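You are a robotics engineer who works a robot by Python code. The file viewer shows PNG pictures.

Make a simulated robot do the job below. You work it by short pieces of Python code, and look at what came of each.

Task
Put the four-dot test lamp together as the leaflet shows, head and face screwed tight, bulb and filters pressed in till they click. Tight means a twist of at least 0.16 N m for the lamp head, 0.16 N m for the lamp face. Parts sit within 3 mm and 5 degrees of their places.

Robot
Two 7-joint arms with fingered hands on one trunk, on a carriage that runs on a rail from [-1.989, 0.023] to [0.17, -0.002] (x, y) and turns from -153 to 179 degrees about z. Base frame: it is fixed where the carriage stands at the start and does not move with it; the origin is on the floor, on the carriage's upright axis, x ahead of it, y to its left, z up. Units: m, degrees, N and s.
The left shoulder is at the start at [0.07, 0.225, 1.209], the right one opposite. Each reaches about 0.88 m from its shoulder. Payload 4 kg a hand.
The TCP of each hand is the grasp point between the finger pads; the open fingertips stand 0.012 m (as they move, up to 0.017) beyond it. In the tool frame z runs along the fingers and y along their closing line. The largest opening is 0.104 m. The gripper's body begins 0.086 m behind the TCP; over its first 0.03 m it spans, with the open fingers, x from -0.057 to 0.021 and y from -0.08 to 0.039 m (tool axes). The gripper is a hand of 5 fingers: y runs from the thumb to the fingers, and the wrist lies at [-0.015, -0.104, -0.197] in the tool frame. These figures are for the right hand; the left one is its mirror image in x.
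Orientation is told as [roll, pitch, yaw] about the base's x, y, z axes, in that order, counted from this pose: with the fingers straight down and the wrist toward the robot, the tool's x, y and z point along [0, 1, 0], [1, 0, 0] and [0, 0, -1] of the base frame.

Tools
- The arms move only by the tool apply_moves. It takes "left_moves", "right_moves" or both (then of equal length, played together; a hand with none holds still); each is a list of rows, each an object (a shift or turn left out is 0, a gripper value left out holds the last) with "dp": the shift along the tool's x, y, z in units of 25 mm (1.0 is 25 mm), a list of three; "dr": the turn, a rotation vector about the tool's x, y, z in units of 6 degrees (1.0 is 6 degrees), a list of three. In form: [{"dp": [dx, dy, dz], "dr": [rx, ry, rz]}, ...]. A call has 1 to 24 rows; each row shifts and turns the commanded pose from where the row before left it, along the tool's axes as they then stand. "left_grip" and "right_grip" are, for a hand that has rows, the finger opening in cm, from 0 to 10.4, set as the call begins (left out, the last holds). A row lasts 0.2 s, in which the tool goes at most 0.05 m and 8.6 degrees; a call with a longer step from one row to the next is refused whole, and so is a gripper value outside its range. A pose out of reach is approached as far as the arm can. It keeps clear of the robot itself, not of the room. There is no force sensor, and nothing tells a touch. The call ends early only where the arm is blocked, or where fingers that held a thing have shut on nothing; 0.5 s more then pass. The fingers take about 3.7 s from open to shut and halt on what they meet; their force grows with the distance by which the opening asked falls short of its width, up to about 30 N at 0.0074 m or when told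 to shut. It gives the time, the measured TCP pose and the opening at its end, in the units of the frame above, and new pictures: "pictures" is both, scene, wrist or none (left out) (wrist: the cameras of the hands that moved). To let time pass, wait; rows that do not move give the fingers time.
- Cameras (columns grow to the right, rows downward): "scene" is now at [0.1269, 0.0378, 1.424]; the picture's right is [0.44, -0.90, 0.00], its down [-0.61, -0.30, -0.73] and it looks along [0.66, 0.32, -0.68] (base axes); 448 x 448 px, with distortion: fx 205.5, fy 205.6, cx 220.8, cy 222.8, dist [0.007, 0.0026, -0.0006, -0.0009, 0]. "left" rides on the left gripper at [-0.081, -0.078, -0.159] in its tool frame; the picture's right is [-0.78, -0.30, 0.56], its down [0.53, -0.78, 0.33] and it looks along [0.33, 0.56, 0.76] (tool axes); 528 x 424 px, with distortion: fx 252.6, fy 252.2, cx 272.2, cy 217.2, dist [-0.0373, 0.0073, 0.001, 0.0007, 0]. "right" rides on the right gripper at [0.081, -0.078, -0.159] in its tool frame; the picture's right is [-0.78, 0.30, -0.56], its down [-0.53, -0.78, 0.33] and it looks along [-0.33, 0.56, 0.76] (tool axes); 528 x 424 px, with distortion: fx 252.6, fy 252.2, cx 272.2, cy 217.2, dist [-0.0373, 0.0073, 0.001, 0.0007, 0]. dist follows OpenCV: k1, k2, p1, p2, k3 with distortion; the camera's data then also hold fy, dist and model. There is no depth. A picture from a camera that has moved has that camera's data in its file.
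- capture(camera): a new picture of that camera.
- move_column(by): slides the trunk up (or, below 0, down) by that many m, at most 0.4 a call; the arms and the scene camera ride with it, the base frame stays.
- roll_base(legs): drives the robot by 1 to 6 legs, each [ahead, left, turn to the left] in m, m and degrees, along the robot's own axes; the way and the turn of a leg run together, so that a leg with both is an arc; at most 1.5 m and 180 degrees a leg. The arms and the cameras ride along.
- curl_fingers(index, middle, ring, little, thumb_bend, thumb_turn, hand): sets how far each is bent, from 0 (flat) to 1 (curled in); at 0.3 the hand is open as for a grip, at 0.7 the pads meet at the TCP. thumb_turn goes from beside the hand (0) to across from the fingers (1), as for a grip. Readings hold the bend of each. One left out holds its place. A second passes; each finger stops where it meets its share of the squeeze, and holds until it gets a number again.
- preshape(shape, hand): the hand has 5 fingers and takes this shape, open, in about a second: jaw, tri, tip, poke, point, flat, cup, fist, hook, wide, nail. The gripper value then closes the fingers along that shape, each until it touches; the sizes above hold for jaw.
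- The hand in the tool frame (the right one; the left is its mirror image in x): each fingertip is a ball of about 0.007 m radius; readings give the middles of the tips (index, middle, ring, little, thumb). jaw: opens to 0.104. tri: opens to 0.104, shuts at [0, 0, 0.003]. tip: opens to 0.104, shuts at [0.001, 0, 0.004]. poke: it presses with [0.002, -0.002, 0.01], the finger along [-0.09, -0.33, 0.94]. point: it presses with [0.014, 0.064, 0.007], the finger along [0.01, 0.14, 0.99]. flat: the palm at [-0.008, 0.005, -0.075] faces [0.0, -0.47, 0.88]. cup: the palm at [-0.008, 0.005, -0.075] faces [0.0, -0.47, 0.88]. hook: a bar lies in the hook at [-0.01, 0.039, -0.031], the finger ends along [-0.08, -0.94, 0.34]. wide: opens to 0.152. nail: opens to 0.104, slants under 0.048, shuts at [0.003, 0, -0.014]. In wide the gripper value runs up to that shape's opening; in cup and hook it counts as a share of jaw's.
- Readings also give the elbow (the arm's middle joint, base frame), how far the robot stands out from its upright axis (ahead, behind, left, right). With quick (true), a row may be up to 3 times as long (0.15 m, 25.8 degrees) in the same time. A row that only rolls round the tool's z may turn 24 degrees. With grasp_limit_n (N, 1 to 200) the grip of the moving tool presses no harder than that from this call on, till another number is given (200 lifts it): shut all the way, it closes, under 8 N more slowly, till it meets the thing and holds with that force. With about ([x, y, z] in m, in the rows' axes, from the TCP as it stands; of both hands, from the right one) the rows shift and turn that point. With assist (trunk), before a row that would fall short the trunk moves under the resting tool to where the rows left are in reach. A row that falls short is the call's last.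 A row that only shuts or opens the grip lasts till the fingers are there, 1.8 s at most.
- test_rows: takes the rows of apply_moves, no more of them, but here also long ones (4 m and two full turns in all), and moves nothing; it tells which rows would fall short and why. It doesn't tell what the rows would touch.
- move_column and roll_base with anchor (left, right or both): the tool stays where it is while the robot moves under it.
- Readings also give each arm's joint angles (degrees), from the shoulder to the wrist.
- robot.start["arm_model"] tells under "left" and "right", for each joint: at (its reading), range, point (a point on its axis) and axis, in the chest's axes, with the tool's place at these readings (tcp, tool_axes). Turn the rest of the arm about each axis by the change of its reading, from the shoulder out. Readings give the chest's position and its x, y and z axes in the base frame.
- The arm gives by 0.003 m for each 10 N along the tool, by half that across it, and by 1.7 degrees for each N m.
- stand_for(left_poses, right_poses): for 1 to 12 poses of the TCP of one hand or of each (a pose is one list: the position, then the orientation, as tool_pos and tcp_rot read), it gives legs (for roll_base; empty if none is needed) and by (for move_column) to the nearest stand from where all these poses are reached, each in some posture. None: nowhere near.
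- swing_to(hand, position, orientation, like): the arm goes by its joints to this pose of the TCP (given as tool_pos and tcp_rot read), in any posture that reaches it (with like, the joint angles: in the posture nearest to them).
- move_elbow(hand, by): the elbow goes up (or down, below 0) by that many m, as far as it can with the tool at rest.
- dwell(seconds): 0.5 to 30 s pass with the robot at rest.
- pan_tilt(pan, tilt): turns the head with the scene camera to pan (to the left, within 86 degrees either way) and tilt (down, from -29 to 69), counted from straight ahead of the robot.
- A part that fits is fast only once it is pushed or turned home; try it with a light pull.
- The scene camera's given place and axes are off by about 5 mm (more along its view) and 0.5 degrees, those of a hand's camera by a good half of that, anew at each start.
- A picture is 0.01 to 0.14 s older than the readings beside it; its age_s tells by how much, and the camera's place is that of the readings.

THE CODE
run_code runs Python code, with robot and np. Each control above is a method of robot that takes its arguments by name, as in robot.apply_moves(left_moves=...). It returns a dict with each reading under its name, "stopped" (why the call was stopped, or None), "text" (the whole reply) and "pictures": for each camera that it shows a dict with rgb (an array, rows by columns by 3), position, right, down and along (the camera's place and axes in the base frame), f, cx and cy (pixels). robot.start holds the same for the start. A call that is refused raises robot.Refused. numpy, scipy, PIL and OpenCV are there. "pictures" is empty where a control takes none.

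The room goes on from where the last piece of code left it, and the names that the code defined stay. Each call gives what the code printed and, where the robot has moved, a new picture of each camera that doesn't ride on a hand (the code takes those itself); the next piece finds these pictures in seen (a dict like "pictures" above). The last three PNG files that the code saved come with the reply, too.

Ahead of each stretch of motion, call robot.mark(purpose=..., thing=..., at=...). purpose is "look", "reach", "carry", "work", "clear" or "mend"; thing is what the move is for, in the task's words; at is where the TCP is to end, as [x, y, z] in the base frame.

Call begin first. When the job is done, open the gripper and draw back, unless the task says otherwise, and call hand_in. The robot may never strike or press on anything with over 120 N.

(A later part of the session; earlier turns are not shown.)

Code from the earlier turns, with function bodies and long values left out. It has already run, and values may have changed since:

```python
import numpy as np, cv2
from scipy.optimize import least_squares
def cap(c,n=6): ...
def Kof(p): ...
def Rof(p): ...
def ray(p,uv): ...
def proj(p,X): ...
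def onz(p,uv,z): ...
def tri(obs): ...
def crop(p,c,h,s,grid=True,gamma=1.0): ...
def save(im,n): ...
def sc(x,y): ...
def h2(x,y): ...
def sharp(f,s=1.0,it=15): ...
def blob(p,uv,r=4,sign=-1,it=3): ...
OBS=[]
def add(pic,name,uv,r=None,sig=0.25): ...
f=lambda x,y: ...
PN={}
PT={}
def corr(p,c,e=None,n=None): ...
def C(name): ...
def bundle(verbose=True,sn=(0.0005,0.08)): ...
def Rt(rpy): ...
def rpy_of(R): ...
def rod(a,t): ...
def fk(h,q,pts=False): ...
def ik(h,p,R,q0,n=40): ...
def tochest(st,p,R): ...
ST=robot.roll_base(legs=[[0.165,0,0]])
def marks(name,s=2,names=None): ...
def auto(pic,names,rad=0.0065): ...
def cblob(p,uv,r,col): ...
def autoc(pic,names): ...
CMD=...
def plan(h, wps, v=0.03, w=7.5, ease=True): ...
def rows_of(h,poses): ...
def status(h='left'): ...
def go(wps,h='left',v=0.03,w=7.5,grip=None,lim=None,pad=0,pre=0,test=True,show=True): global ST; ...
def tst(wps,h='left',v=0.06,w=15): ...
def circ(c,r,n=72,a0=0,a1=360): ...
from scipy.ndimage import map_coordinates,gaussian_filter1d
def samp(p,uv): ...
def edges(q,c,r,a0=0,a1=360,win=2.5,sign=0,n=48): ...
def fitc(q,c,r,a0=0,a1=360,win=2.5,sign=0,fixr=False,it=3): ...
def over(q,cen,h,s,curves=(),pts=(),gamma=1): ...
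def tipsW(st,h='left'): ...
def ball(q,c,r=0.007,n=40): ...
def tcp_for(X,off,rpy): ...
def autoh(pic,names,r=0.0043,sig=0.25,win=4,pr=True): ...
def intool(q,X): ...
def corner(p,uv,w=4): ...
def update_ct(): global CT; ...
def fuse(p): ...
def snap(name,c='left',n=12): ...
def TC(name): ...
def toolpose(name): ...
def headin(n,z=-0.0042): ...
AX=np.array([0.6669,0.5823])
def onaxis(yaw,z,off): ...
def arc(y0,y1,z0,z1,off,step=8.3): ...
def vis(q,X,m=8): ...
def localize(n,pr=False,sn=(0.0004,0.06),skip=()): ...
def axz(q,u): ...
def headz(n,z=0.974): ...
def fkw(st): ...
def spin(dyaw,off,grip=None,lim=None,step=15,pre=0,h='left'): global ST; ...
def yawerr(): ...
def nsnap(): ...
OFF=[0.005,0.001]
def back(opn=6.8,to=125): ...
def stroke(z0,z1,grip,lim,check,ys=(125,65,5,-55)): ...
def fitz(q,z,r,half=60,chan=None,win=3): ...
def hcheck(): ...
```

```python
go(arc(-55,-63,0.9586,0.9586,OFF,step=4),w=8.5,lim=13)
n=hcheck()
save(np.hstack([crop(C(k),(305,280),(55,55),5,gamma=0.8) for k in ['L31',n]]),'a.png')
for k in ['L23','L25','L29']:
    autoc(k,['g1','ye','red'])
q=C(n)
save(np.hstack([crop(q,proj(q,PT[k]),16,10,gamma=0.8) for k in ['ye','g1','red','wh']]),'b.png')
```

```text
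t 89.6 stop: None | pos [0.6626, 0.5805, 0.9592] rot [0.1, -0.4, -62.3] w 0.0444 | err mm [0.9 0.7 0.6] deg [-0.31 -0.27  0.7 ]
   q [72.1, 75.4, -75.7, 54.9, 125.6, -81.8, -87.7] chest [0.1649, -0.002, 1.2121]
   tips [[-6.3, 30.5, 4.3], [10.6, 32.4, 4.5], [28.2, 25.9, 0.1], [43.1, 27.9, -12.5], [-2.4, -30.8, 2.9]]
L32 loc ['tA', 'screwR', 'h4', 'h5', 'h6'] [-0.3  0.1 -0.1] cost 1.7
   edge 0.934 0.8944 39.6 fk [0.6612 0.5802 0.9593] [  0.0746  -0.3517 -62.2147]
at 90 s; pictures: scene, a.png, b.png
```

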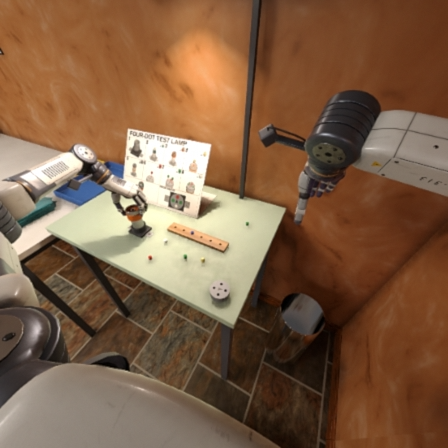

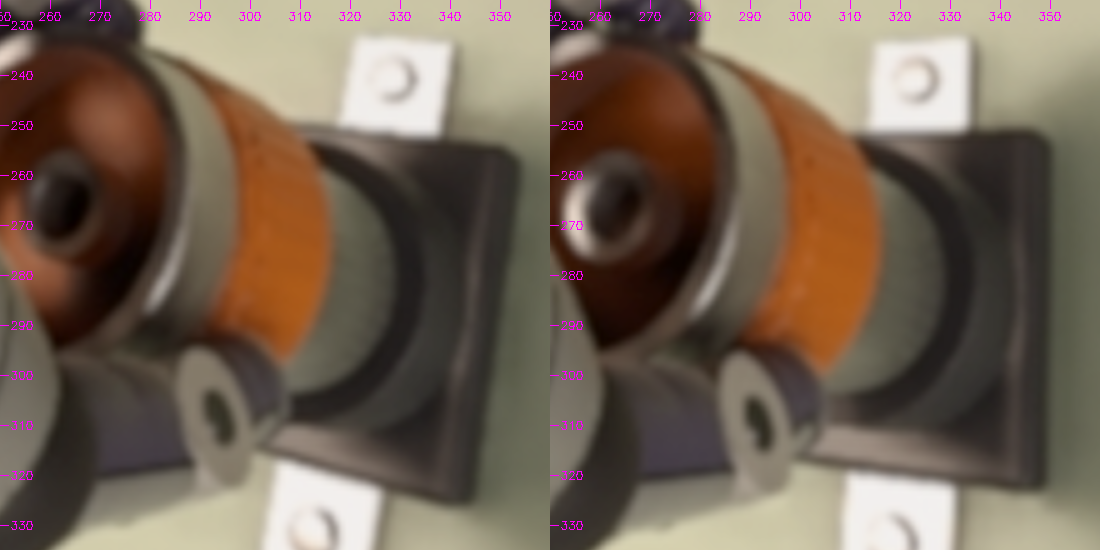

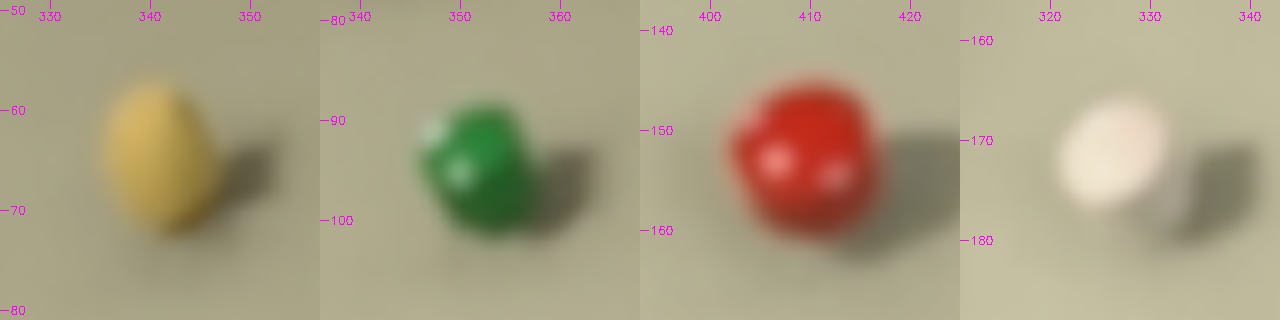

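```python
p0=CMD['left'][0].copy()
robot.mark(purpose='clear',thing='lamp head',at=[p0[0],p0[1]-0.01,1.005])
go([(p0+[0,0,0.028],[0,0,-60]),([p0[0],p0[1]-0.01,1.005],[0,0,-50])],grip=6.6,pre=3,v=0.016)
n=nsnap();localize(n);headz(n,0.9685);nlift=n
robot.mark(purpose='reach',thing='bulb',at=[0.644,0.281,0.877])
ST=robot.preshape(shape='tri',hand='left');status();print(ST['left_bend'])
print(PT['ye'])
g=tcp_for([PT['ye'][0],PT['ye'][1],0.905],[0.0027,0.0015,0],[0,0,0])
go([([0.65,0.33,0.96],[0,0,-5]),(g+[0,0.005,0.015],[0,0,0]),(g,[0,0,0])],grip=3.2,v=[0.035,0.02,0.008])
n=nsnap();localize(n);save(marks(n),'a.png');q=C(n)
save(over(q,(285,268),(50,45),10,[ball(q,t,0.006) for t in tipsW(ST)],[PT['ye']],gamma=0.7),'b.png')
```

```text
t 92.2 stop: None | pos [0.6631, 0.5707, 1.0059] rot [0.1, 0.1, -49.9] w 0.0693 | err mm [1.4 0.9 0.9] deg [ 0.14 -0.01  0.1 ]
   q [75.2, 81.4, -73.4, 66.5, 121.4, -76.1, -69.2] chest [0.1653, -0.0022, 1.2121]
   tips [[-6.0, 40.6, 4.4], [10.8, 40.2, 4.1], [28.6, 40.1, -1.4], [43.1, 42.5, -11.8], [0.6, -40.7, 4.2]]
L33 loc ['tA', 'tB', 'screwR', 'h4', 'h5', 'h6'] [-0.2  0.  -0. ] cost 2.1
L33 socket z 0.9689 side 0.4 mm r 8.42 e 0.06
t 93.1 stop: None | pos [0.6628, 0.5706, 1.0059] rot [0.1, 0.0, -49.9] w 0.0969 | err mm [1.1 0.8 0.9] deg [ 0.06 -0.08  0.1 ]
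   q [75.2, 81.4, -73.4, 66.5, 121.4, -76.1, -69.4] chest [0.165, -0.0023, 1.2121]
   tips [[-8.7, 56.5, 2.7], [7.6, 59.5, 4.0], [25.1, -7.9, -52.3], [36.7, -9.7, -56.3], [0.4, -59.0, 2.2]]
[0.31, 0.31, 0.93, 0.93, 0.34, 0.97]
[0.6452 0.284  0.8706]
t 96.2 stop: None | pos [0.6451, 0.281, 0.9067] rot [0.0, -0.3, 0.1] w 0.0287 | err mm [ 1.4 -0.3  1.7] deg [ 0.  -0.3  0.1]
   q [64.5, 73.0, -83.3, 126.8, 39.1, -61.4, 66.4] chest [0.1653, -0.0024, 1.2119]
   tips [[-8.0, 23.5, 4.5], [8.7, 23.1, 3.8], [25.3, -7.9, -55.4], [37.0, -7.8, -62.5], [0.4, -23.7, 3.2]]
L34 loc ['tA'] [ 0.4 -0.1 -0. ] cost 4.9
at 96 s; pictures: scene, a.png, b.png
```

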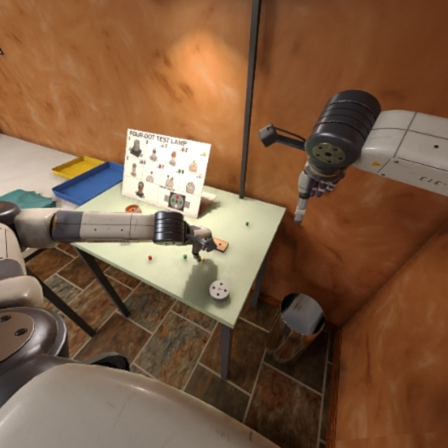

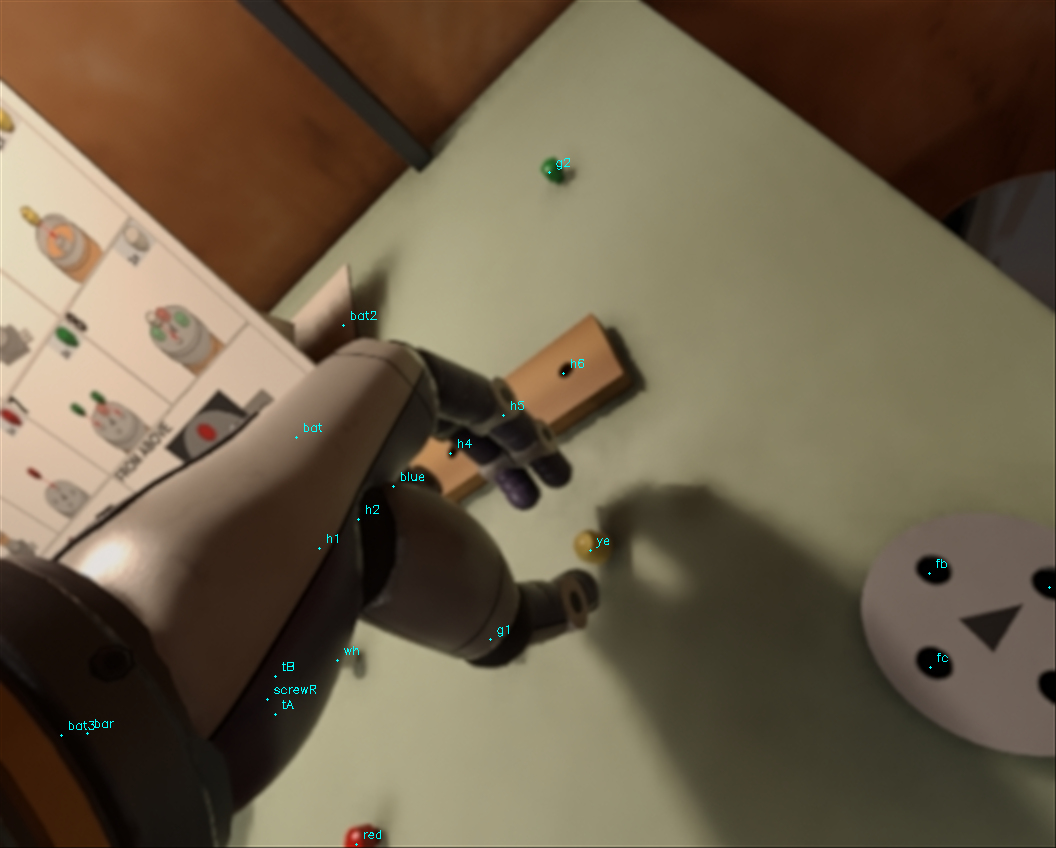

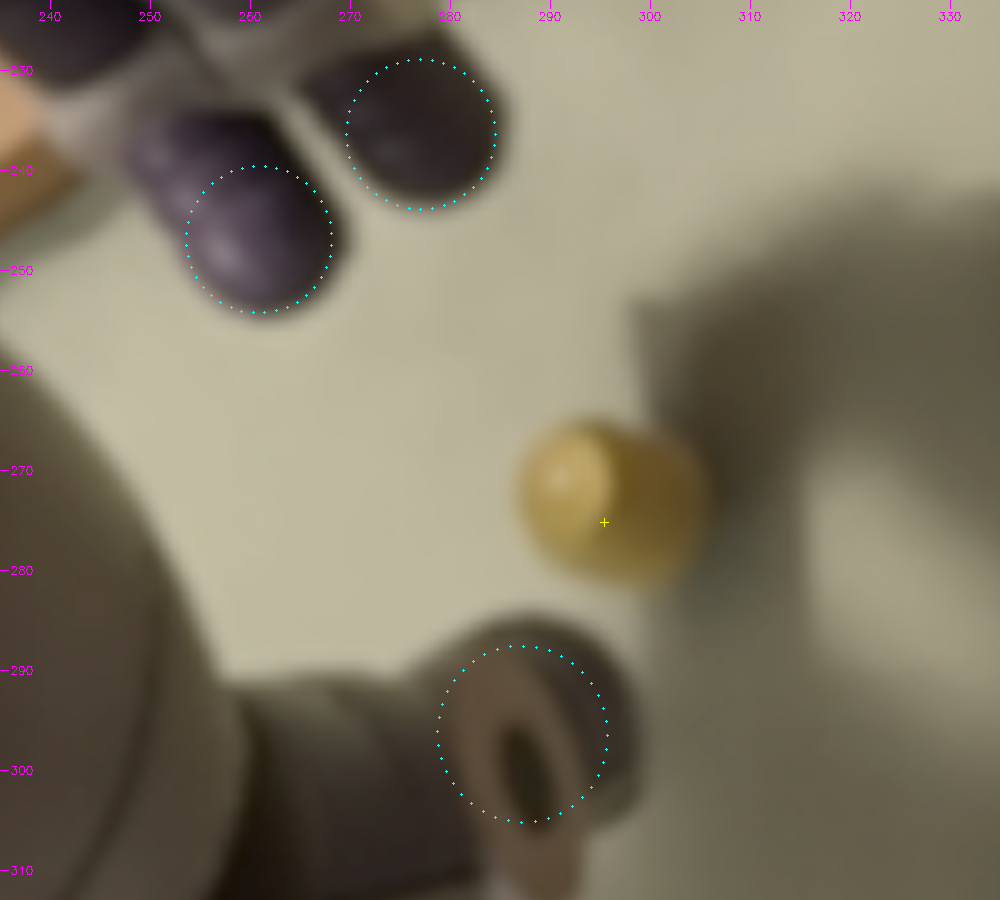

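```python
HANDPOLY=np.array([[0,262],[30,262],[175,162],[215,162],[272,200],[296,232],[312,285],[318,335],[255,358],[190,340],[155,395],[125,424],[0,424]],np.float32)
def vis(q,X,m=8):
    if (X-q['position'])@q['along']<0.05: return False
    u=proj(q,X)
    if not(m<u[0]<528-m and m<u[1]<424-m): return False
    return cv2.pointPolygonTest(HANDPOLY,(float(u[0]),float(u[1])),True)<-6
OBS[:]=[o for o in OBS if not(o[0]=='L34')];PN.pop('L34')
autoh('L34',['h6','fb','fc']);autoc('L34',['ye','g2'])
autoc('L33',['ye','g1','red'])
import time;t0=time.time()
bundle(['bar','bat3','screwR','wh','h1','h6','ye','g1','g2','red','fa','fb','fc','fd'],sn=(0.0004,0.06));print(time.time()-t0)
print(PN['L34'])
ims=[]
for n in ['L34','R0','L1','L18']:
    q=dict(C(n));q['rgb']=sharp(q['rgbf'],0.9 if n[0]=='L' else 0.6,12).astype(np.uint8)
    ims.append(crop(q,proj(q,PT['ye']),14,11,gamma=0.8))
save(np.hstack(ims),'a.png')
q=dict(C('L2'));q['rgb']=sharp(q['rgbf'],0.9,12).astype(np.uint8);a=crop(q,(98,60),16,12)
q=dict(C('L3'));q['rgb']=sharp(q['rgbf'],0.9,12).astype(np.uint8)
save(np.hstack([a,crop(q,(127,105),16,12),crop(q,(65,181),16,12),crop(q,(352,306),16,12)]),'b.png')
```

```text
L34 h6 [ 0.5 -1.7] 3.87 0.11
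L34 fb [ 0.1 -1.2] 3.9 0.05
L34 fc [ 0.3 -1.2] 3.88 0.05
cost 84.7065787147637 473
scene [-1.5 -0.9 -8.5] [-0.55  0.15  0.05] +- [2.  2.7 2.1] [0.19 0.15 0.13]
left [ 1.  -0.8  3.3] [ 0.04  0.2  -0.  ] +- [1.3 0.8 1.8] [0.05 0.07 0.06]
right [ 2.8  2.4 -0. ] [ 0.21 -0.15 -0.07] +- [1.6 1.5 2. ] [0.17 0.15 0.13]
bar [0.667  0.5821 0.9431] [0.3 0.7 2.5]
bat3 [0.6669 0.582  0.955 ] [0.3 0.8 2.6]
fa [0.5702 0.1628 0.8852] [0.5 0.4 2.4]
fb [0.584  0.1834 0.8852] [0.4 0.4 2.4]
fc [0.5636 0.1972 0.8852] [0.4 0.4 2.4]
fd [0.5497 0.1767 0.8852] [0.4 0.4 2.4]
g1 [0.6312 0.3461 0.8708] [0.4 0.5 2.4]
g2 [0.8848 0.2147 0.8709] [0.7 0.5 2.5]
h1 [0.7354 0.4615 0.8748] [0.2 0.2 2.4]
h6 [0.7329 0.2615 0.8748] [0.3 0.3 2.4]
red [0.5738 0.4513 0.8713] [0.3 0.4 2.4]
screwR [0.6667 0.5353 0.8656] [0.2 0.2 2.4]
wh [0.6613 0.4532 0.8722] [0.4 0.4 2.6]
ye [0.6454 0.2837 0.8704] [0.4 0.4 2.4]
outlier L0 screwR [ 0.2006 -0.7499]
outlier L1 screwR [-0.0939 -0.8417]
4.254510164260864
[-0.0002  0.0009  0.0002  0.0009 -0.0001  0.001 ]
at 96 s; pictures: a.png, b.png
```

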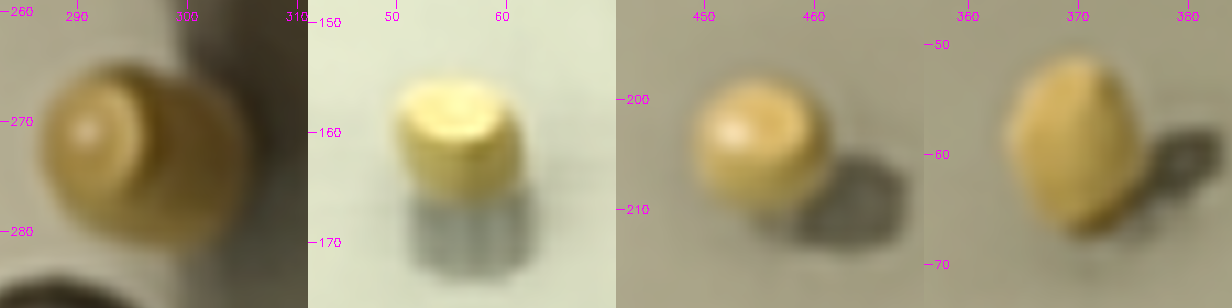

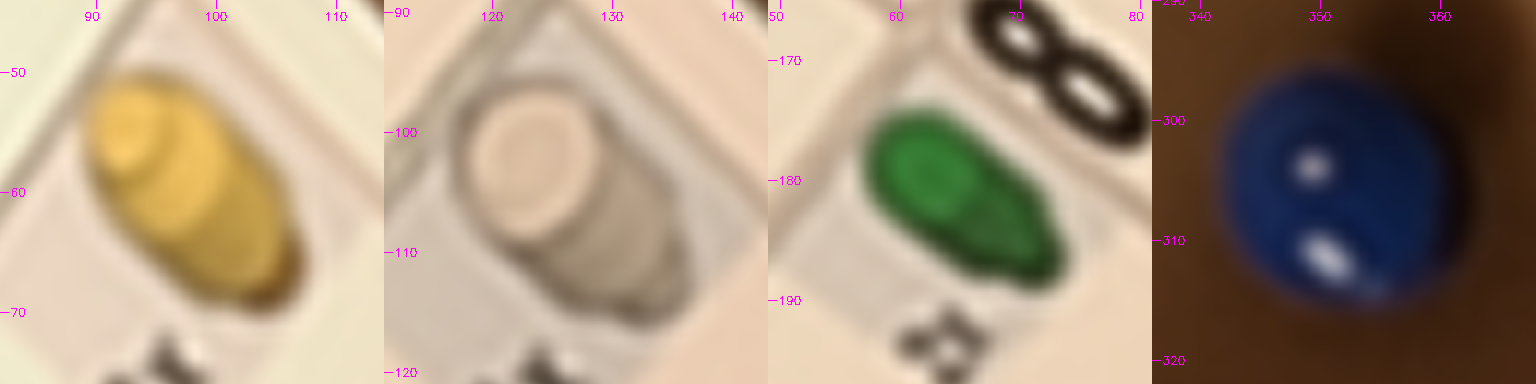

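```python
def cylpts(c,r,h,ax=(0,0,1),n=48):
    a=np.array(ax,float);a/=np.linalg.norm(a);u=np.cross([0,1,0],a);u/=np.linalg.norm(u);v=np.cross(a,u);t=np.linspace(0,2*np.pi,n,endpoint=False)
    ring=r*(np.outer(np.cos(t),u)+np.outer(np.sin(t),v));return np.vstack([c+ring+a*h/2,c+ring-a*h/2])
ANG=np.radians(np.arange(0,360,10));DIRS=np.c_[np.cos(ANG),np.sin(ANG)]
def radial(q,P,u0):
    h=cv2.convexHull(proj(q,P).astype(np.float32),returnPoints=False).ravel();U=proj(q,P)[h]-u0;E=np.roll(U,-1,0)-U
    N=np.c_[E[:,1],-E[:,0]];N/=np.linalg.norm(N,axis=1)[:,None]+1e-12;d=(N*U).sum(1);N*=np.sign(d)[:,None];d=np.abs(d)
    k=DIRS@N.T;return np.where(k>1e-6,d/np.maximum(k,1e-6),1e9).min(1)
CH=dict(y=[0.8,0.1,-1.15],g=[-0.75,1,-0.35],r=[1,-1,0],w=None)
def sil(q,P,col,win=2.5):
    u0=proj(q,P.mean(0));r0=radial(q,P,u0);s=np.arange(-win,win+.01,.1)
    V=samp(q,u0+(r0[:,None]+s[None])[...,None]*DIRS[:,None]);G=gaussian_filter1d(V,4,axis=1,order=1,mode='nearest')
    g=np.linalg.norm(G,axis=2) if CH[col] is None else -(G@np.array(CH[col]))
    return u0,r0+s[g.argmax(1)],g.max(1)*10
def fitpart(names,c,col,r=0.007,h=0.009,fix=False):
    x=np.r_[c,r,h];qs=[C(n) for n in names]
    for it in range(3):
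        S=[sil(q,cylpts(x[:3],x[3],x[4]),col,2.5 if it==0 else 1.8) for q in qs]
        f=lambda x:np.r_[np.concatenate([(radial(q,cylpts(x[:3],x[3],x[4]),u0)-rr)*np.clip(g/np.median(g),0,1) for q,(u0,rr,g) in zip(qs,S)]),(x[3:]-[r,h])*(1e5 if fix else 100)]
        s=least_squares(f,x,x_scale=1e-3,loss='cauchy',f_scale=0.4,diff_step=1e-5);x=s.x
    return x,np.median(np.abs(s.fun))
V=['L0','L1','L18','L19','L23','L25','L29','L33']
for k,col,ns in [('ye','y',V+['L34','R0']),('g1','g',V),('red','r',V+['L14']),('wh','w',V+['L7','L8','L10','L17']),('g2','g',['L1','L2','L3','L4','L5','R0','R1','L34'])]:
    x,e=fitpart(ns,PT[k],col);print(k,x,e)
    if k=='ye': xy=x
save(np.hstack([over(C(n),xy[:3],14,11,[cylpts(xy[:3],xy[3],xy[4],n=24)],gamma=0.8) for n in ['L34','R0','L1','L18']]),'a.png')
for n in ['L34','L12','L11']:
    t=TC(n);print(n,np.array(t['st']['left_fingertips'])[[0,1,4]])
```

```text
ye [0.6456 0.2843 0.8712 0.0063 0.0121] 0.27260151434141033
g1 [0.6316 0.3463 0.8705 0.0056 0.009 ] 0.2063580421396396
red [0.5739 0.4515 0.8712 0.0059 0.0082] 0.20166148822709218
wh [0.6616 0.4534 0.8706 0.0063 0.0097] 0.11922081099738521
g2 [0.8845 0.2152 0.8713 0.0056 0.0091] 0.2007932583599663
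L34 [[-0.008   0.0235  0.0045]
 [ 0.0087  0.0231  0.0038]
 [ 0.0004 -0.0237  0.0032]]
L12 [[-0.0061  0.0407  0.0041]
 [ 0.0114  0.0417  0.0047]
 [ 0.0001 -0.0415  0.0024]]
L11 [[-0.0061  0.0438  0.0039]
 [ 0.0113  0.0446  0.0043]
 [ 0.0002 -0.0449  0.0026]]
at 96 s; pictures: a.png
```

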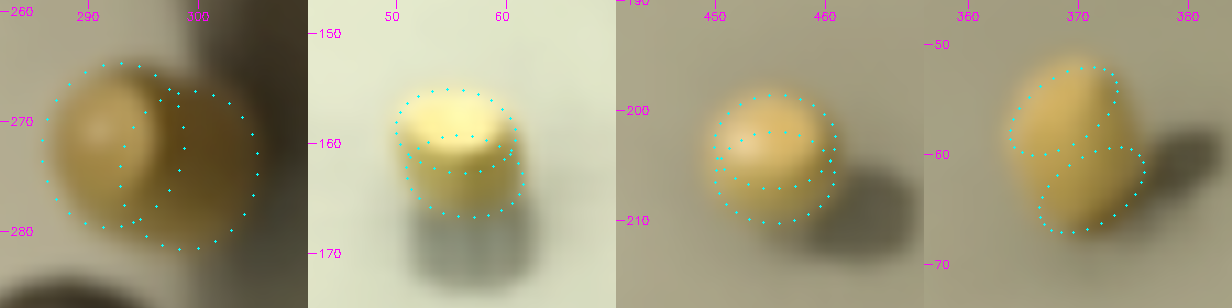

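```python
def fitin(n,c,col,r,h,mask=None,tilt=False):
    # part in tool frame, z held
    t=TC(n);x=np.array([c[0],c[1],0,0.]);mk=lambda x:cylpts(np.array([x[0],x[1],c[2]]),r,h,(x[2]*10,x[3]*10,1))
    w=np.ones(36) if mask is None else mask
    for it in range(4):
        u0,rr,g=sil(t,mk(x),col,3.5 if it==0 else 2)
        s=least_squares(lambda x:np.r_[(radial(t,mk(x),u0)-rr)*np.clip(g/np.median(g),0,1)*w,x[2:]*(30 if tilt else 1e5)],x,x_scale=1e-3,loss='cauchy',f_scale=0.5);x=s.x
    return np.array([x[0],x[1],c[2]]),np.degrees(x[2:]*10),np.median(np.abs(s.fun))
def rel(n,X):
    p,R=toolpose(n);return (np.array(X)-p)@R
def nudge(d,**k):
    p,R=CMD['left'];go([(p+R@np.array(d),R)],**k)
YE=np.array([0.6456,0.2842,0.8708])
c=rel('L34',YE);print(c,fitin('L34',c,'y',0.0066,0.0105),toolpose('L34')[0])
GO=np.array([0.0003,0.0016,0.0050])
nudge(c-GO,v=0.011,grip=2.6)
n=nsnap();autoh(n,['fb','fc']);localize(n);c=rel(n,YE);print(c,fitin(n,c,'y',0.0066,0.0105))
t=TC(n);save(over(t,(275,265),(40,40),9,[ball(t,np.array(k),0.0064) for k in ST['left_fingertips']]+[cylpts(GO,0.0068,0.009,n=24)],gamma=0.7),'a.png')
```

```text
[0.0021 0.0011 0.0361] (array([0.0019, 0.0009, 0.0361]), array([0., 0.]), np.float64(0.2063019215154001)) [0.6443 0.2821 0.9069]
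t 97.2 stop: None | pos [0.6439, 0.2842, 0.8749] rot [0.0, -0.3, 0.1] w 0.0258 | err mm [0.6 1.1 1. ] deg [ 0.  -0.3  0.1]
   q [60.7, 71.8, -84.6, 124.5, 34.0, -58.5, 68.7] chest [0.1652, -0.0022, 1.2119]
   tips [[-7.9, 20.3, 3.9], [8.7, 19.2, 4.1], [25.3, -7.9, -55.4], [35.5, -8.2, -61.8], [0.2, -21.4, 3.4]]
L35 fb [0.3 0.8] 4.01 0.04
L35 fc [0.4 0.9] 3.93 0.04
L35 loc ['fb', 'fc', 'h6'] [-0.3 -0.7  0.2] cost 2.7
[0.0009 0.0017 0.0048] (array([0.001 , 0.0018, 0.0048]), array([ 0., -0.]), np.float64(0.16239427794449846))
at 97 s; pictures: scene, a.png
```

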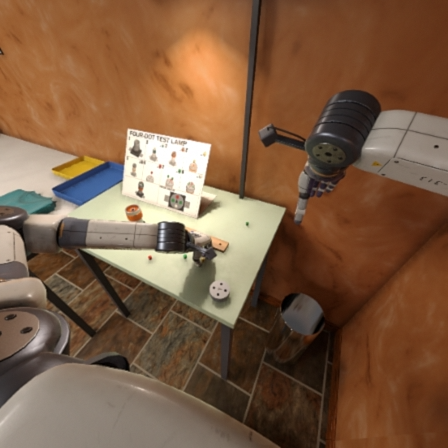

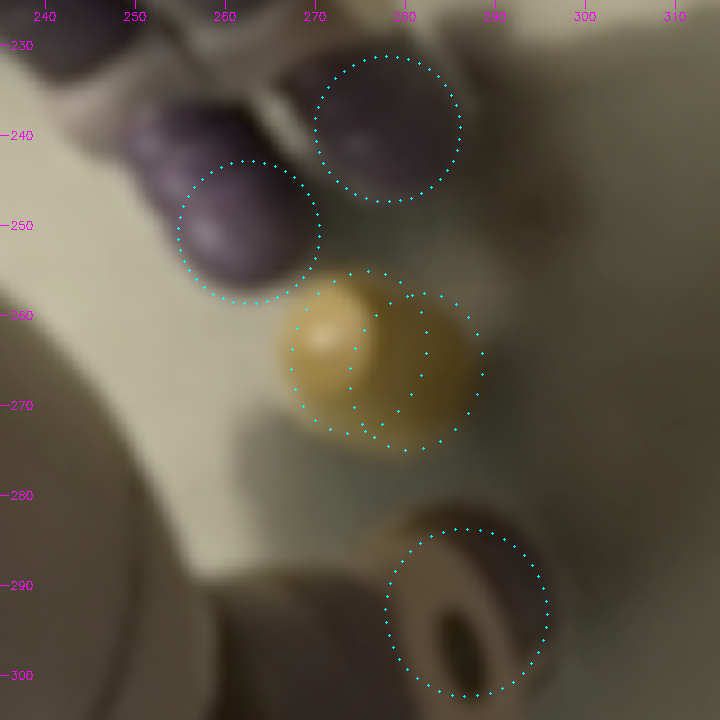

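```python
go([],pad=1,grip=0,lim=7)
n=nsnap()
def inhand(ns,c=None,s=8,h=36,f='a.png',balls=False):
    ims=[]
    for k in ns:
        t=dict(TC(k));t['rgb']=sharp(t['rgbf'],0.9,8).astype(np.uint8)
        cv=([ball(t,np.array(k),0.0064) for k in t['st']['left_fingertips']] if balls else [])+([cylpts(c,0.0065,0.009,n=16)] if c is not None else [])
        ims.append(over(t,(280,267),(h,h),s,cv,gamma=0.7))
    save(np.hstack(ims),f)
inhand(['L35',n],np.array([0.001,0.0018,0.0048]),balls=True)
```

```text
t 98.8 stop: None | pos [0.6437, 0.2843, 0.8753] rot [0.0, -0.3, 0.1] w 0.0062 | err mm [0.4 1.2 1.4] deg [ 0.  -0.3  0.1]
   q [60.7, 71.9, -84.6, 124.5, 34.1, -58.5, 68.7] chest [0.1651, -0.0023, 1.2119]
   tips [[-8.6, 9.0, 4.2], [8.4, 10.3, 3.4], [25.5, -7.6, -59.8], [35.8, -8.5, -66.0], [-0.7, -12.9, 3.5]]
at 99 s; pictures: scene, a.png
```

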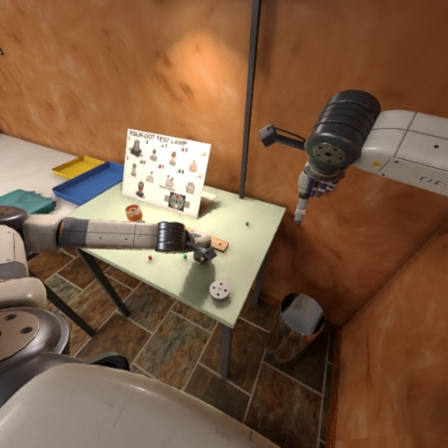

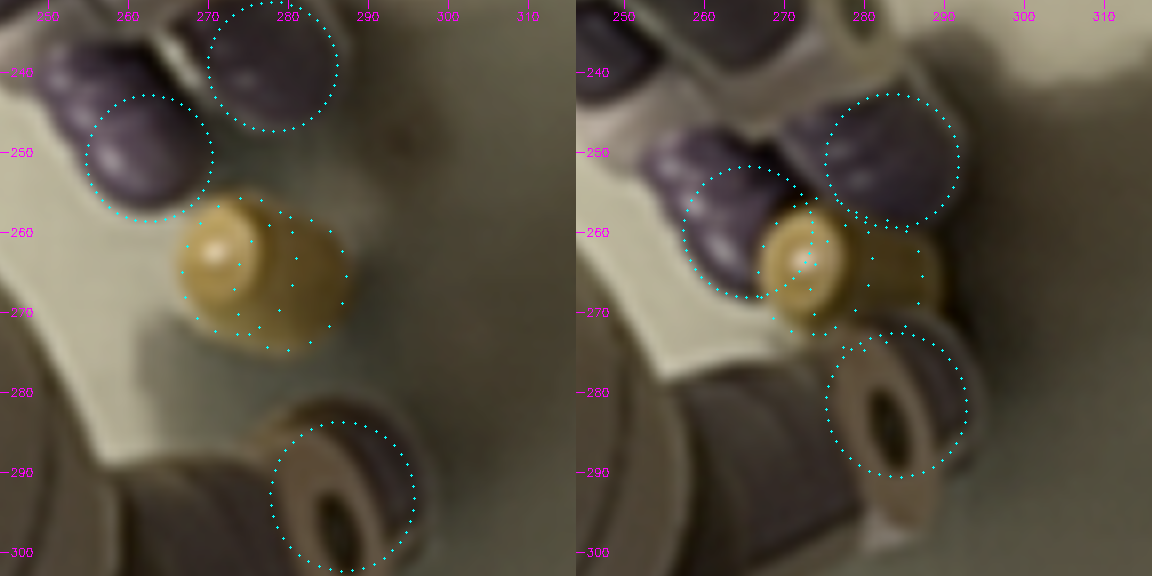

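```python
SOCK=np.array([AX[0],AX[1],0.9686])
p0=CMD['left'][0].copy()
robot.mark(purpose='carry',thing='bulb',at=[AX[0],AX[1],0.980])
go([(p0+[0,0,0.016],[0,0,0]),(p0+[0.002,0.02,0.06],[0,0,2]),([0.662,0.53,1.018],[0,0,25]),([0.6675,0.577,1.012],[0,0,30])],v=[0.008,0.022,0.035,0.018])
n=nsnap();localize(n);headz(n,0.9686)
inhand(['L36',n],np.array([0.0005,0.0006,0.0048]))
q=C(n);save(over(q,(305,275),(50,45),8,[circ(SOCK,0.0083,24),circ(SOCK,0.0046,24),circ(SOCK+[0,0,0.006],0.0217)],gamma=0.7),'b.png')
```

```text
t 102.2 stop: None | pos [0.6678, 0.5789, 1.0127] rot [0.1, -0.2, 30.0] w 0.0062 | err mm [0.3 1.9 0.7] deg [ 0.19 -0.12  0.  ]
   q [68.6, 90.9, -69.2, 99.0, 65.0, -61.1, 44.8] chest [0.1652, -0.0019, 1.2119]
   tips [[-9.7, 7.7, 3.6], [8.8, 9.3, 4.2], [24.7, -4.5, -64.5], [36.0, -6.4, -69.4], [-0.1, -11.9, 2.4]]
L37 loc ['tA', 'tB', 'screwR', 'h1', 'h2'] [-0.4 -0.2 -0.1] cost 1.4
L37 socket z 0.9692 side -0.2 mm r 8.30 e 0.09
at 102 s; pictures: scene, a.png, b.png
```

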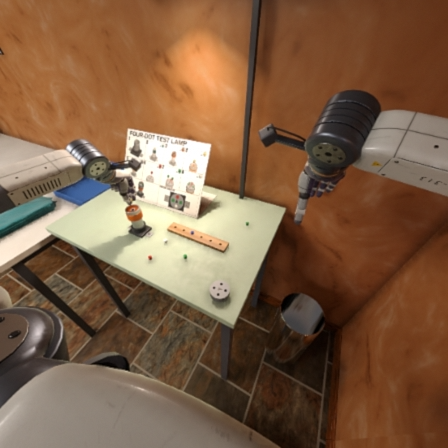

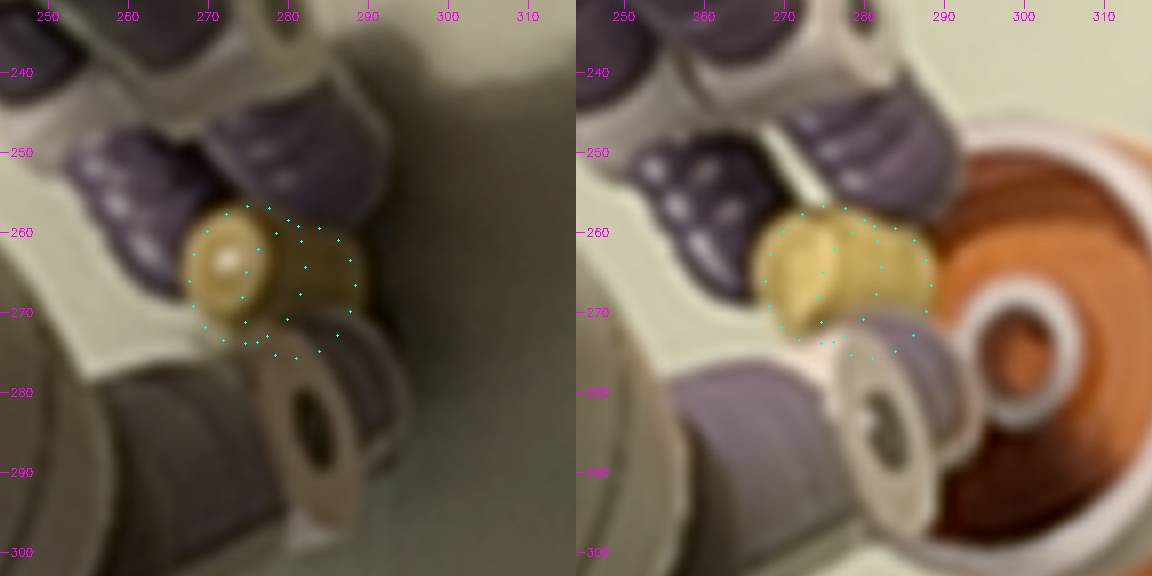

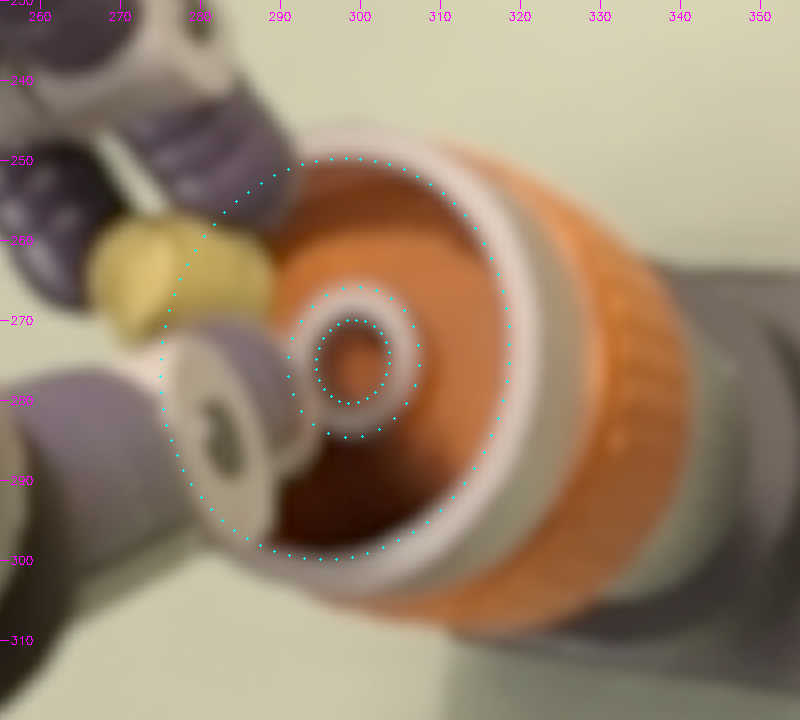

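```python
SOCK[2]=0.9689
def ringrel(n):
    t=TC(n);c0=rel(n,SOCK+[0,0,0.006]);c,r,e=fitc(t,c0,0.0217,a0=150,a1=250,sign=1,fixr=True);print('ring pred',c0,'seen',c,round(e,2));return c
t=TC(n);c0=rel(n,SOCK);c,r,e=fitc(t,c0,0.0083,sign=-1);print(c0,c,r,e);ringrel(n)
BO=np.array([0.0008,0.0006,0.018])
nudge(c-BO,v=0.009)
n=nsnap();localize(n);print(rel(n,SOCK));ringrel(n)
q=C(n);save(over(q,(290,270),(45,45),9,[circ(SOCK,0.0083,24),circ(SOCK+[0,0,0.006],0.0217)],gamma=0.7),'b.png')
```

```text
[0.0036 0.0017 0.0442] [0.0036 0.0019 0.0442] 0.008286822268526355 0.0848007367973665
ring pred [0.0037 0.0017 0.0382] seen [0.0036 0.0019 0.0382] 0.04
t 103.3 stop: None | pos [0.666, 0.5809, 0.9876] rot [0.2, -0.2, 30.0] w 0.0055 | err mm [-1.2  0.8  1.8] deg [ 0.27 -0.07  0.  ]
   q [66.1, 90.8, -71.1, 98.5, 63.3, -56.9, 46.7] chest [0.1651, -0.0021, 1.2119]
   tips [[-9.7, 7.7, 3.6], [8.8, 9.3, 4.2], [25.0, -3.9, -65.6], [37.3, -5.2, -70.6], [-0.1, -11.9, 2.4]]
L38 loc ['tA', 'tB', 'screwR', 'h1'] [ 0.4 -0.2  0.1] cost 1.4
[0.0013 0.0011 0.0185]
ring pred [0.0013 0.0012 0.0125] seen [0.0016 0.0011 0.0125] 0.08
at 103 s; pictures: scene, b.png
```

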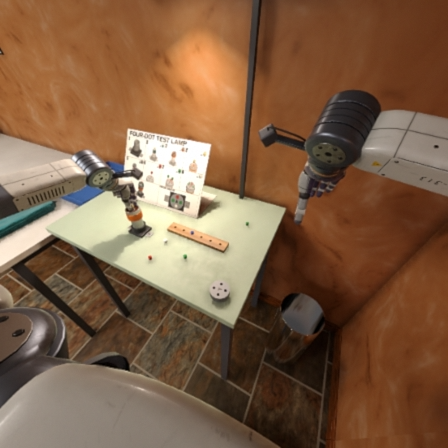

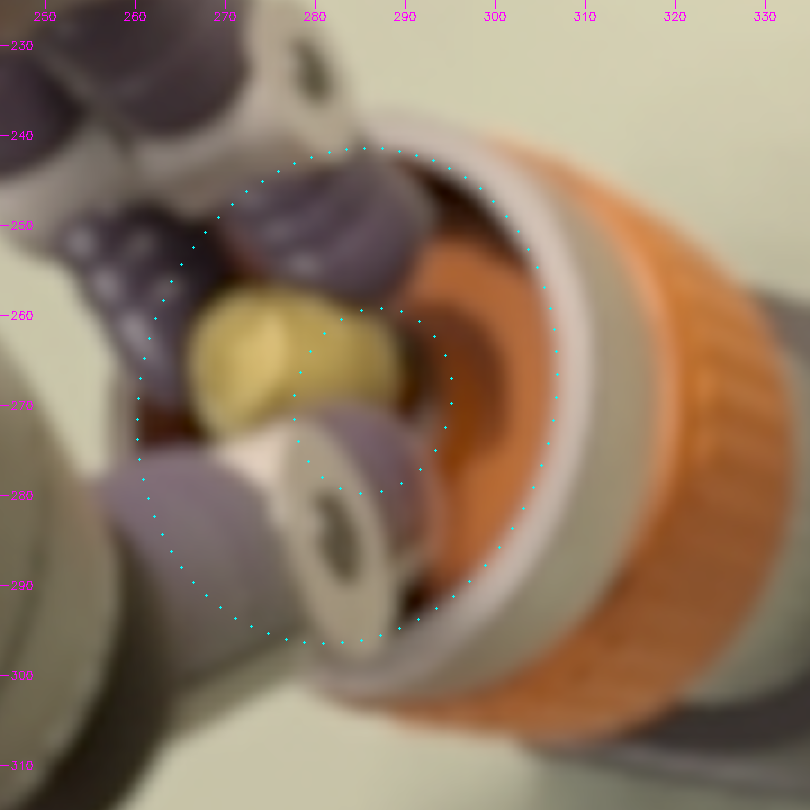

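```python
def nudges(ds,**k):
    p,R=CMD['left'];go([(p+R@np.array(d),R) for d in ds],**k)
nudges([[0.0006,0.0005,0.001],[0.0006,0.0005,0.007]],v=0.002)
n=nsnap();localize(n);print(rel(n,SOCK));ringrel(n)
inhand(['L38',n],np.array([0.0008,0.0006,0.0048]))
```

```text
t 104.5 stop: None | pos [0.6665, 0.5812, 0.9817] rot [0.2, -0.3, 30.0] w 0.0062 | err mm [-0.9  0.3  2.9] deg [ 0.32 -0.16  0.  ]
   q [65.5, 90.8, -71.5, 98.3, 62.9, -55.9, 47.1] chest [0.1651, -0.0022, 1.2119]
   tips [[-9.7, 7.7, 3.6], [9.6, 9.9, 4.0], [25.0, -3.9, -65.6], [37.1, -5.6, -71.0], [-0.1, -11.9, 2.4]]
L39 loc ['tA', 'tB', 'screwR', 'h1'] [-0.2  0.1 -0.1] cost 0.8
[0.0007 0.0011 0.0125]
ring pred [0.0008 0.0011 0.0065] seen [0.0007 0.0009 0.0065] 0.07
at 104 s; pictures: scene, a.png
```

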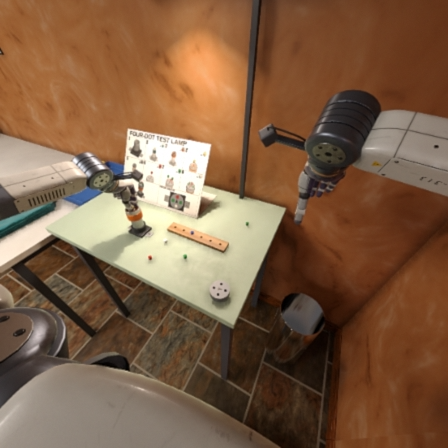

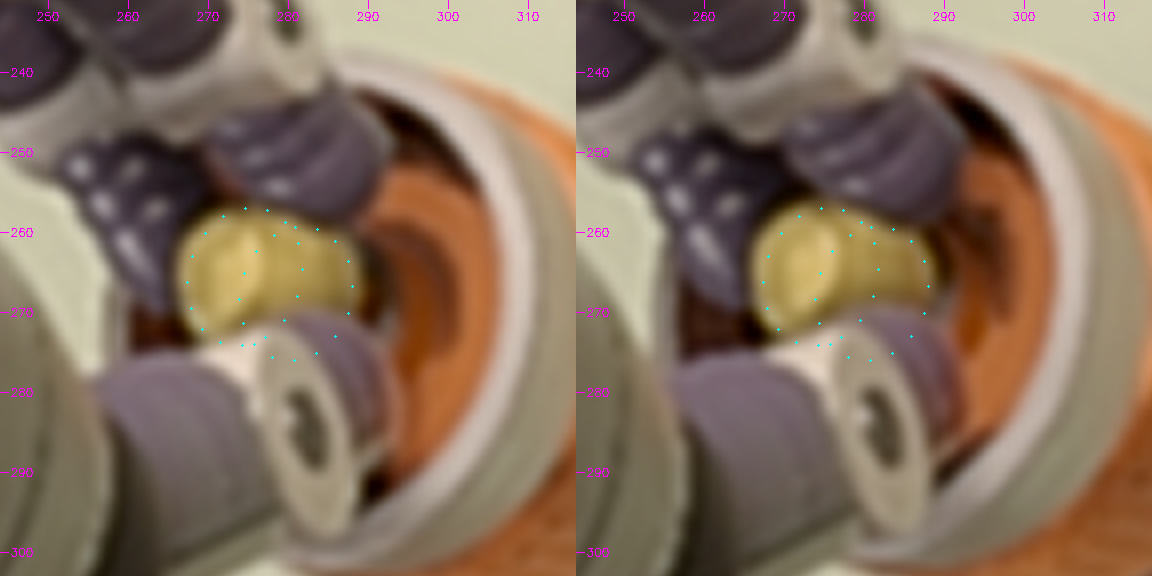

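```python
robot.mark(purpose='work',thing='bulb',at=[AX[0],AX[1]-0.001,0.978])
nudge([0,0.0002,0.006],v=0.0015,lim=10,pre=1)
n=nsnap();localize(n);print(rel(n,SOCK));ringrel(n)
inhand(['L39',n],np.array([0.0008,0.0006,0.0048]))
```

```text
t 105.8 stop: None | pos [0.667, 0.5816, 0.9799] rot [0.1, -0.6, 30.0] w 0.007 | err mm [-0.5  0.6  7.1] deg [ 0.39 -0.47  0.  ]
   q [65.1, 90.6, -71.7, 98.1, 62.5, -55.2, 47.4] chest [0.1636, -0.0026, 1.2113]
   tips [[-8.1, 8.0, 3.2], [8.2, 8.7, 3.2], [25.0, -3.9, -65.6], [37.1, -5.6, -71.0], [-0.1, -11.9, 2.4]]
L40 loc ['tA', 'tB', 'screwR', 'h1'] [ 0.3 -0.3 -0. ] cost 1.3
[0.0008 0.0003 0.0106]
ring pred [0.0008 0.0003 0.0046] seen [0.0013 0.0003 0.0046] 0.06
at 106 s; pictures: scene, a.png
```

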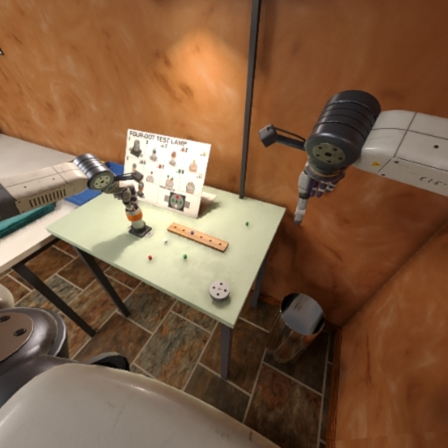

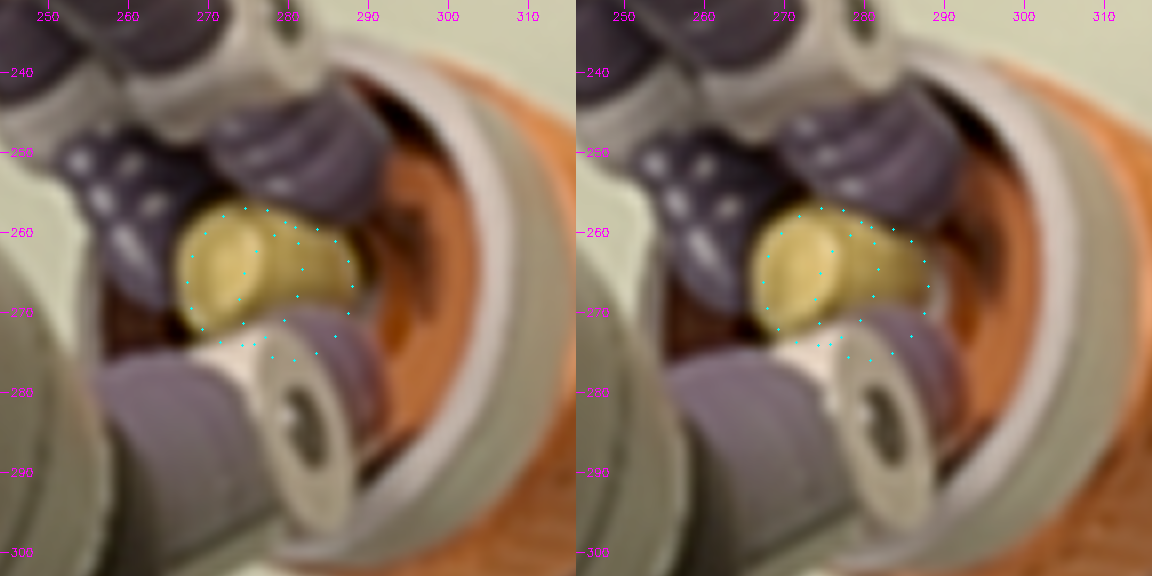

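```python
nudges([[0,0,-0.005],[0,0,-0.009]],v=0.002,lim=1.5)
n=nsnap();localize(n);print(rel(n,SOCK));ringrel(n)
ims=[]
for k in ['L40',n]:
    q=dict(C(k));q['rgb']=sharp(q['rgbf'],0.9,8).astype(np.uint8);ims.append(over(q,(280,267),36,8,[cylpts(SOCK+[0,0,0.0048],0.0065,0.009,n=16)],gamma=0.7))
save(np.hstack(ims),'a.png')
```

```text
t 107.2 stop: None | pos [0.6664, 0.5818, 0.9829] rot [0.1, -0.3, 30.0] w 0.0069 | err mm [-1.1  0.8  1.1] deg [ 0.24 -0.21  0.  ]
   q [65.5, 90.8, -71.2, 98.3, 63.1, -56.3, 46.9] chest [0.1638, -0.0011, 1.2114]
   tips [[-9.2, 8.7, 4.1], [8.0, 10.1, 5.6], [25.2, -5.5, -58.8], [36.2, -7.1, -64.8], [-1.2, -13.1, 3.2]]
L41 loc ['tA', 'tB', 'screwR', 'h1'] [-0.2  0.  -0. ] cost 0.6
[0.0006 0.001  0.0142]
ring pred [0.0006 0.001  0.0082] seen [0.0007 0.0008 0.0082] 0.06
at 107 s; pictures: scene, a.png
```

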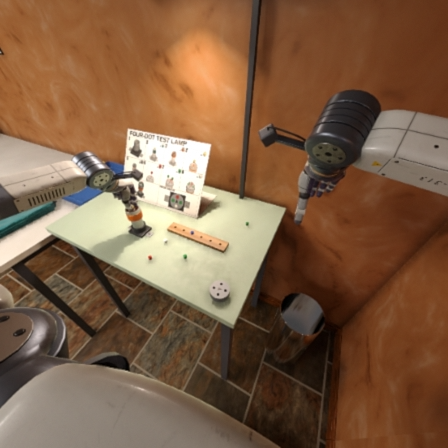

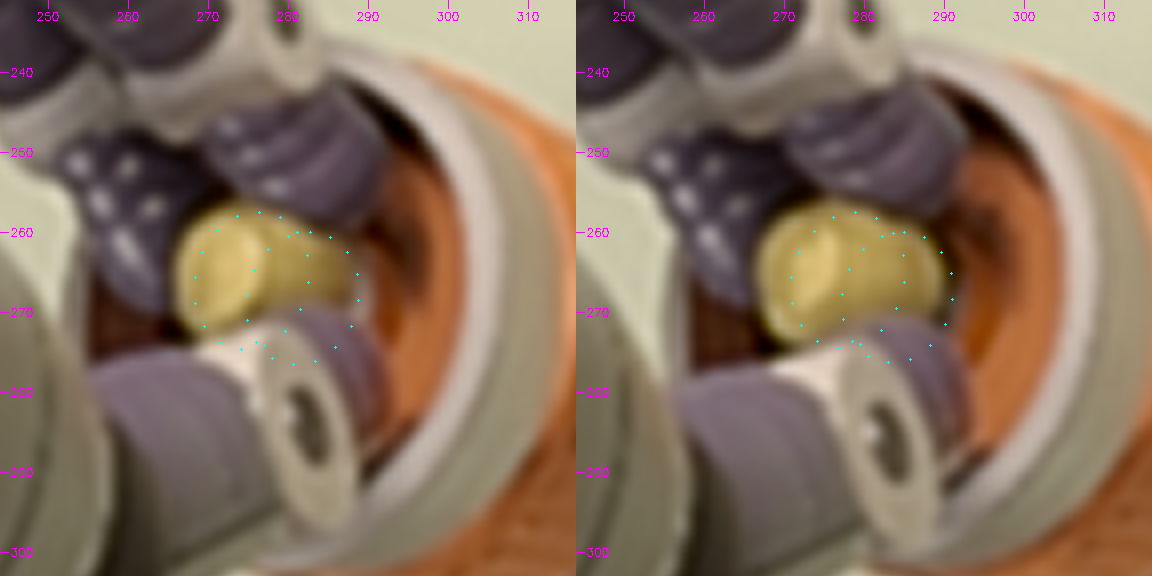

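```python
go([],pad=1,grip=1.3,lim=200)
nudges([[0.0003,0.0003,-0.015],[0.0005,0.007,-0.018],[0.0005,0.0155,-0.017]],v=0.006)
n=nsnap();localize(n);print(rel(n,SOCK))
q=dict(C(n));q['rgb']=sharp(q['rgbf'],0.9,8).astype(np.uint8)
save(over(q,(295,280),45,8,[cylpts(SOCK+[0,0,0.0083],0.0065,0.009,n=16)]+[ball(q,t,0.007) for t in tipsW(ST)],gamma=0.7),'a.png')
```

```text
t 108.2 stop: None | pos [0.6665, 0.5819, 0.9829] rot [0.1, -0.3, 30.0] w 0.0144 | err mm [-1.   0.9  1.1] deg [ 0.24 -0.21  0.  ]
   q [65.5, 90.8, -71.2, 98.3, 63.1, -56.3, 46.9] chest [0.164, -0.0011, 1.2114]
   tips [[-9.9, 14.2, 4.8], [7.7, 14.6, 3.9], [25.2, -5.5, -58.8], [36.2, -7.1, -64.8], [0.4, -14.9, 3.1]]
t 109.9 stop: None | pos [0.6802, 0.5901, 1.0013] rot [0.1, -0.2, 30.0] w 0.0123 | err mm [-0.5  0.9  2.5] deg [ 0.19 -0.12  0.  ]
   q [67.0, 88.6, -68.8, 94.6, 64.8, -59.1, 43.1] chest [0.164, -0.001, 1.2114]
   tips [[-8.6, 13.1, 3.8], [7.9, 12.5, 4.8], [25.5, -7.3, -54.9], [35.3, -8.7, -61.6], [-0.3, -13.0, 2.9]]
L42 loc ['tA', 'tB', 'screwR', 'h1'] [-0.4 -0.1 -0.1] cost 1.6
[ 0.0003 -0.0152  0.0324]
at 110 s; pictures: scene, a.png
```

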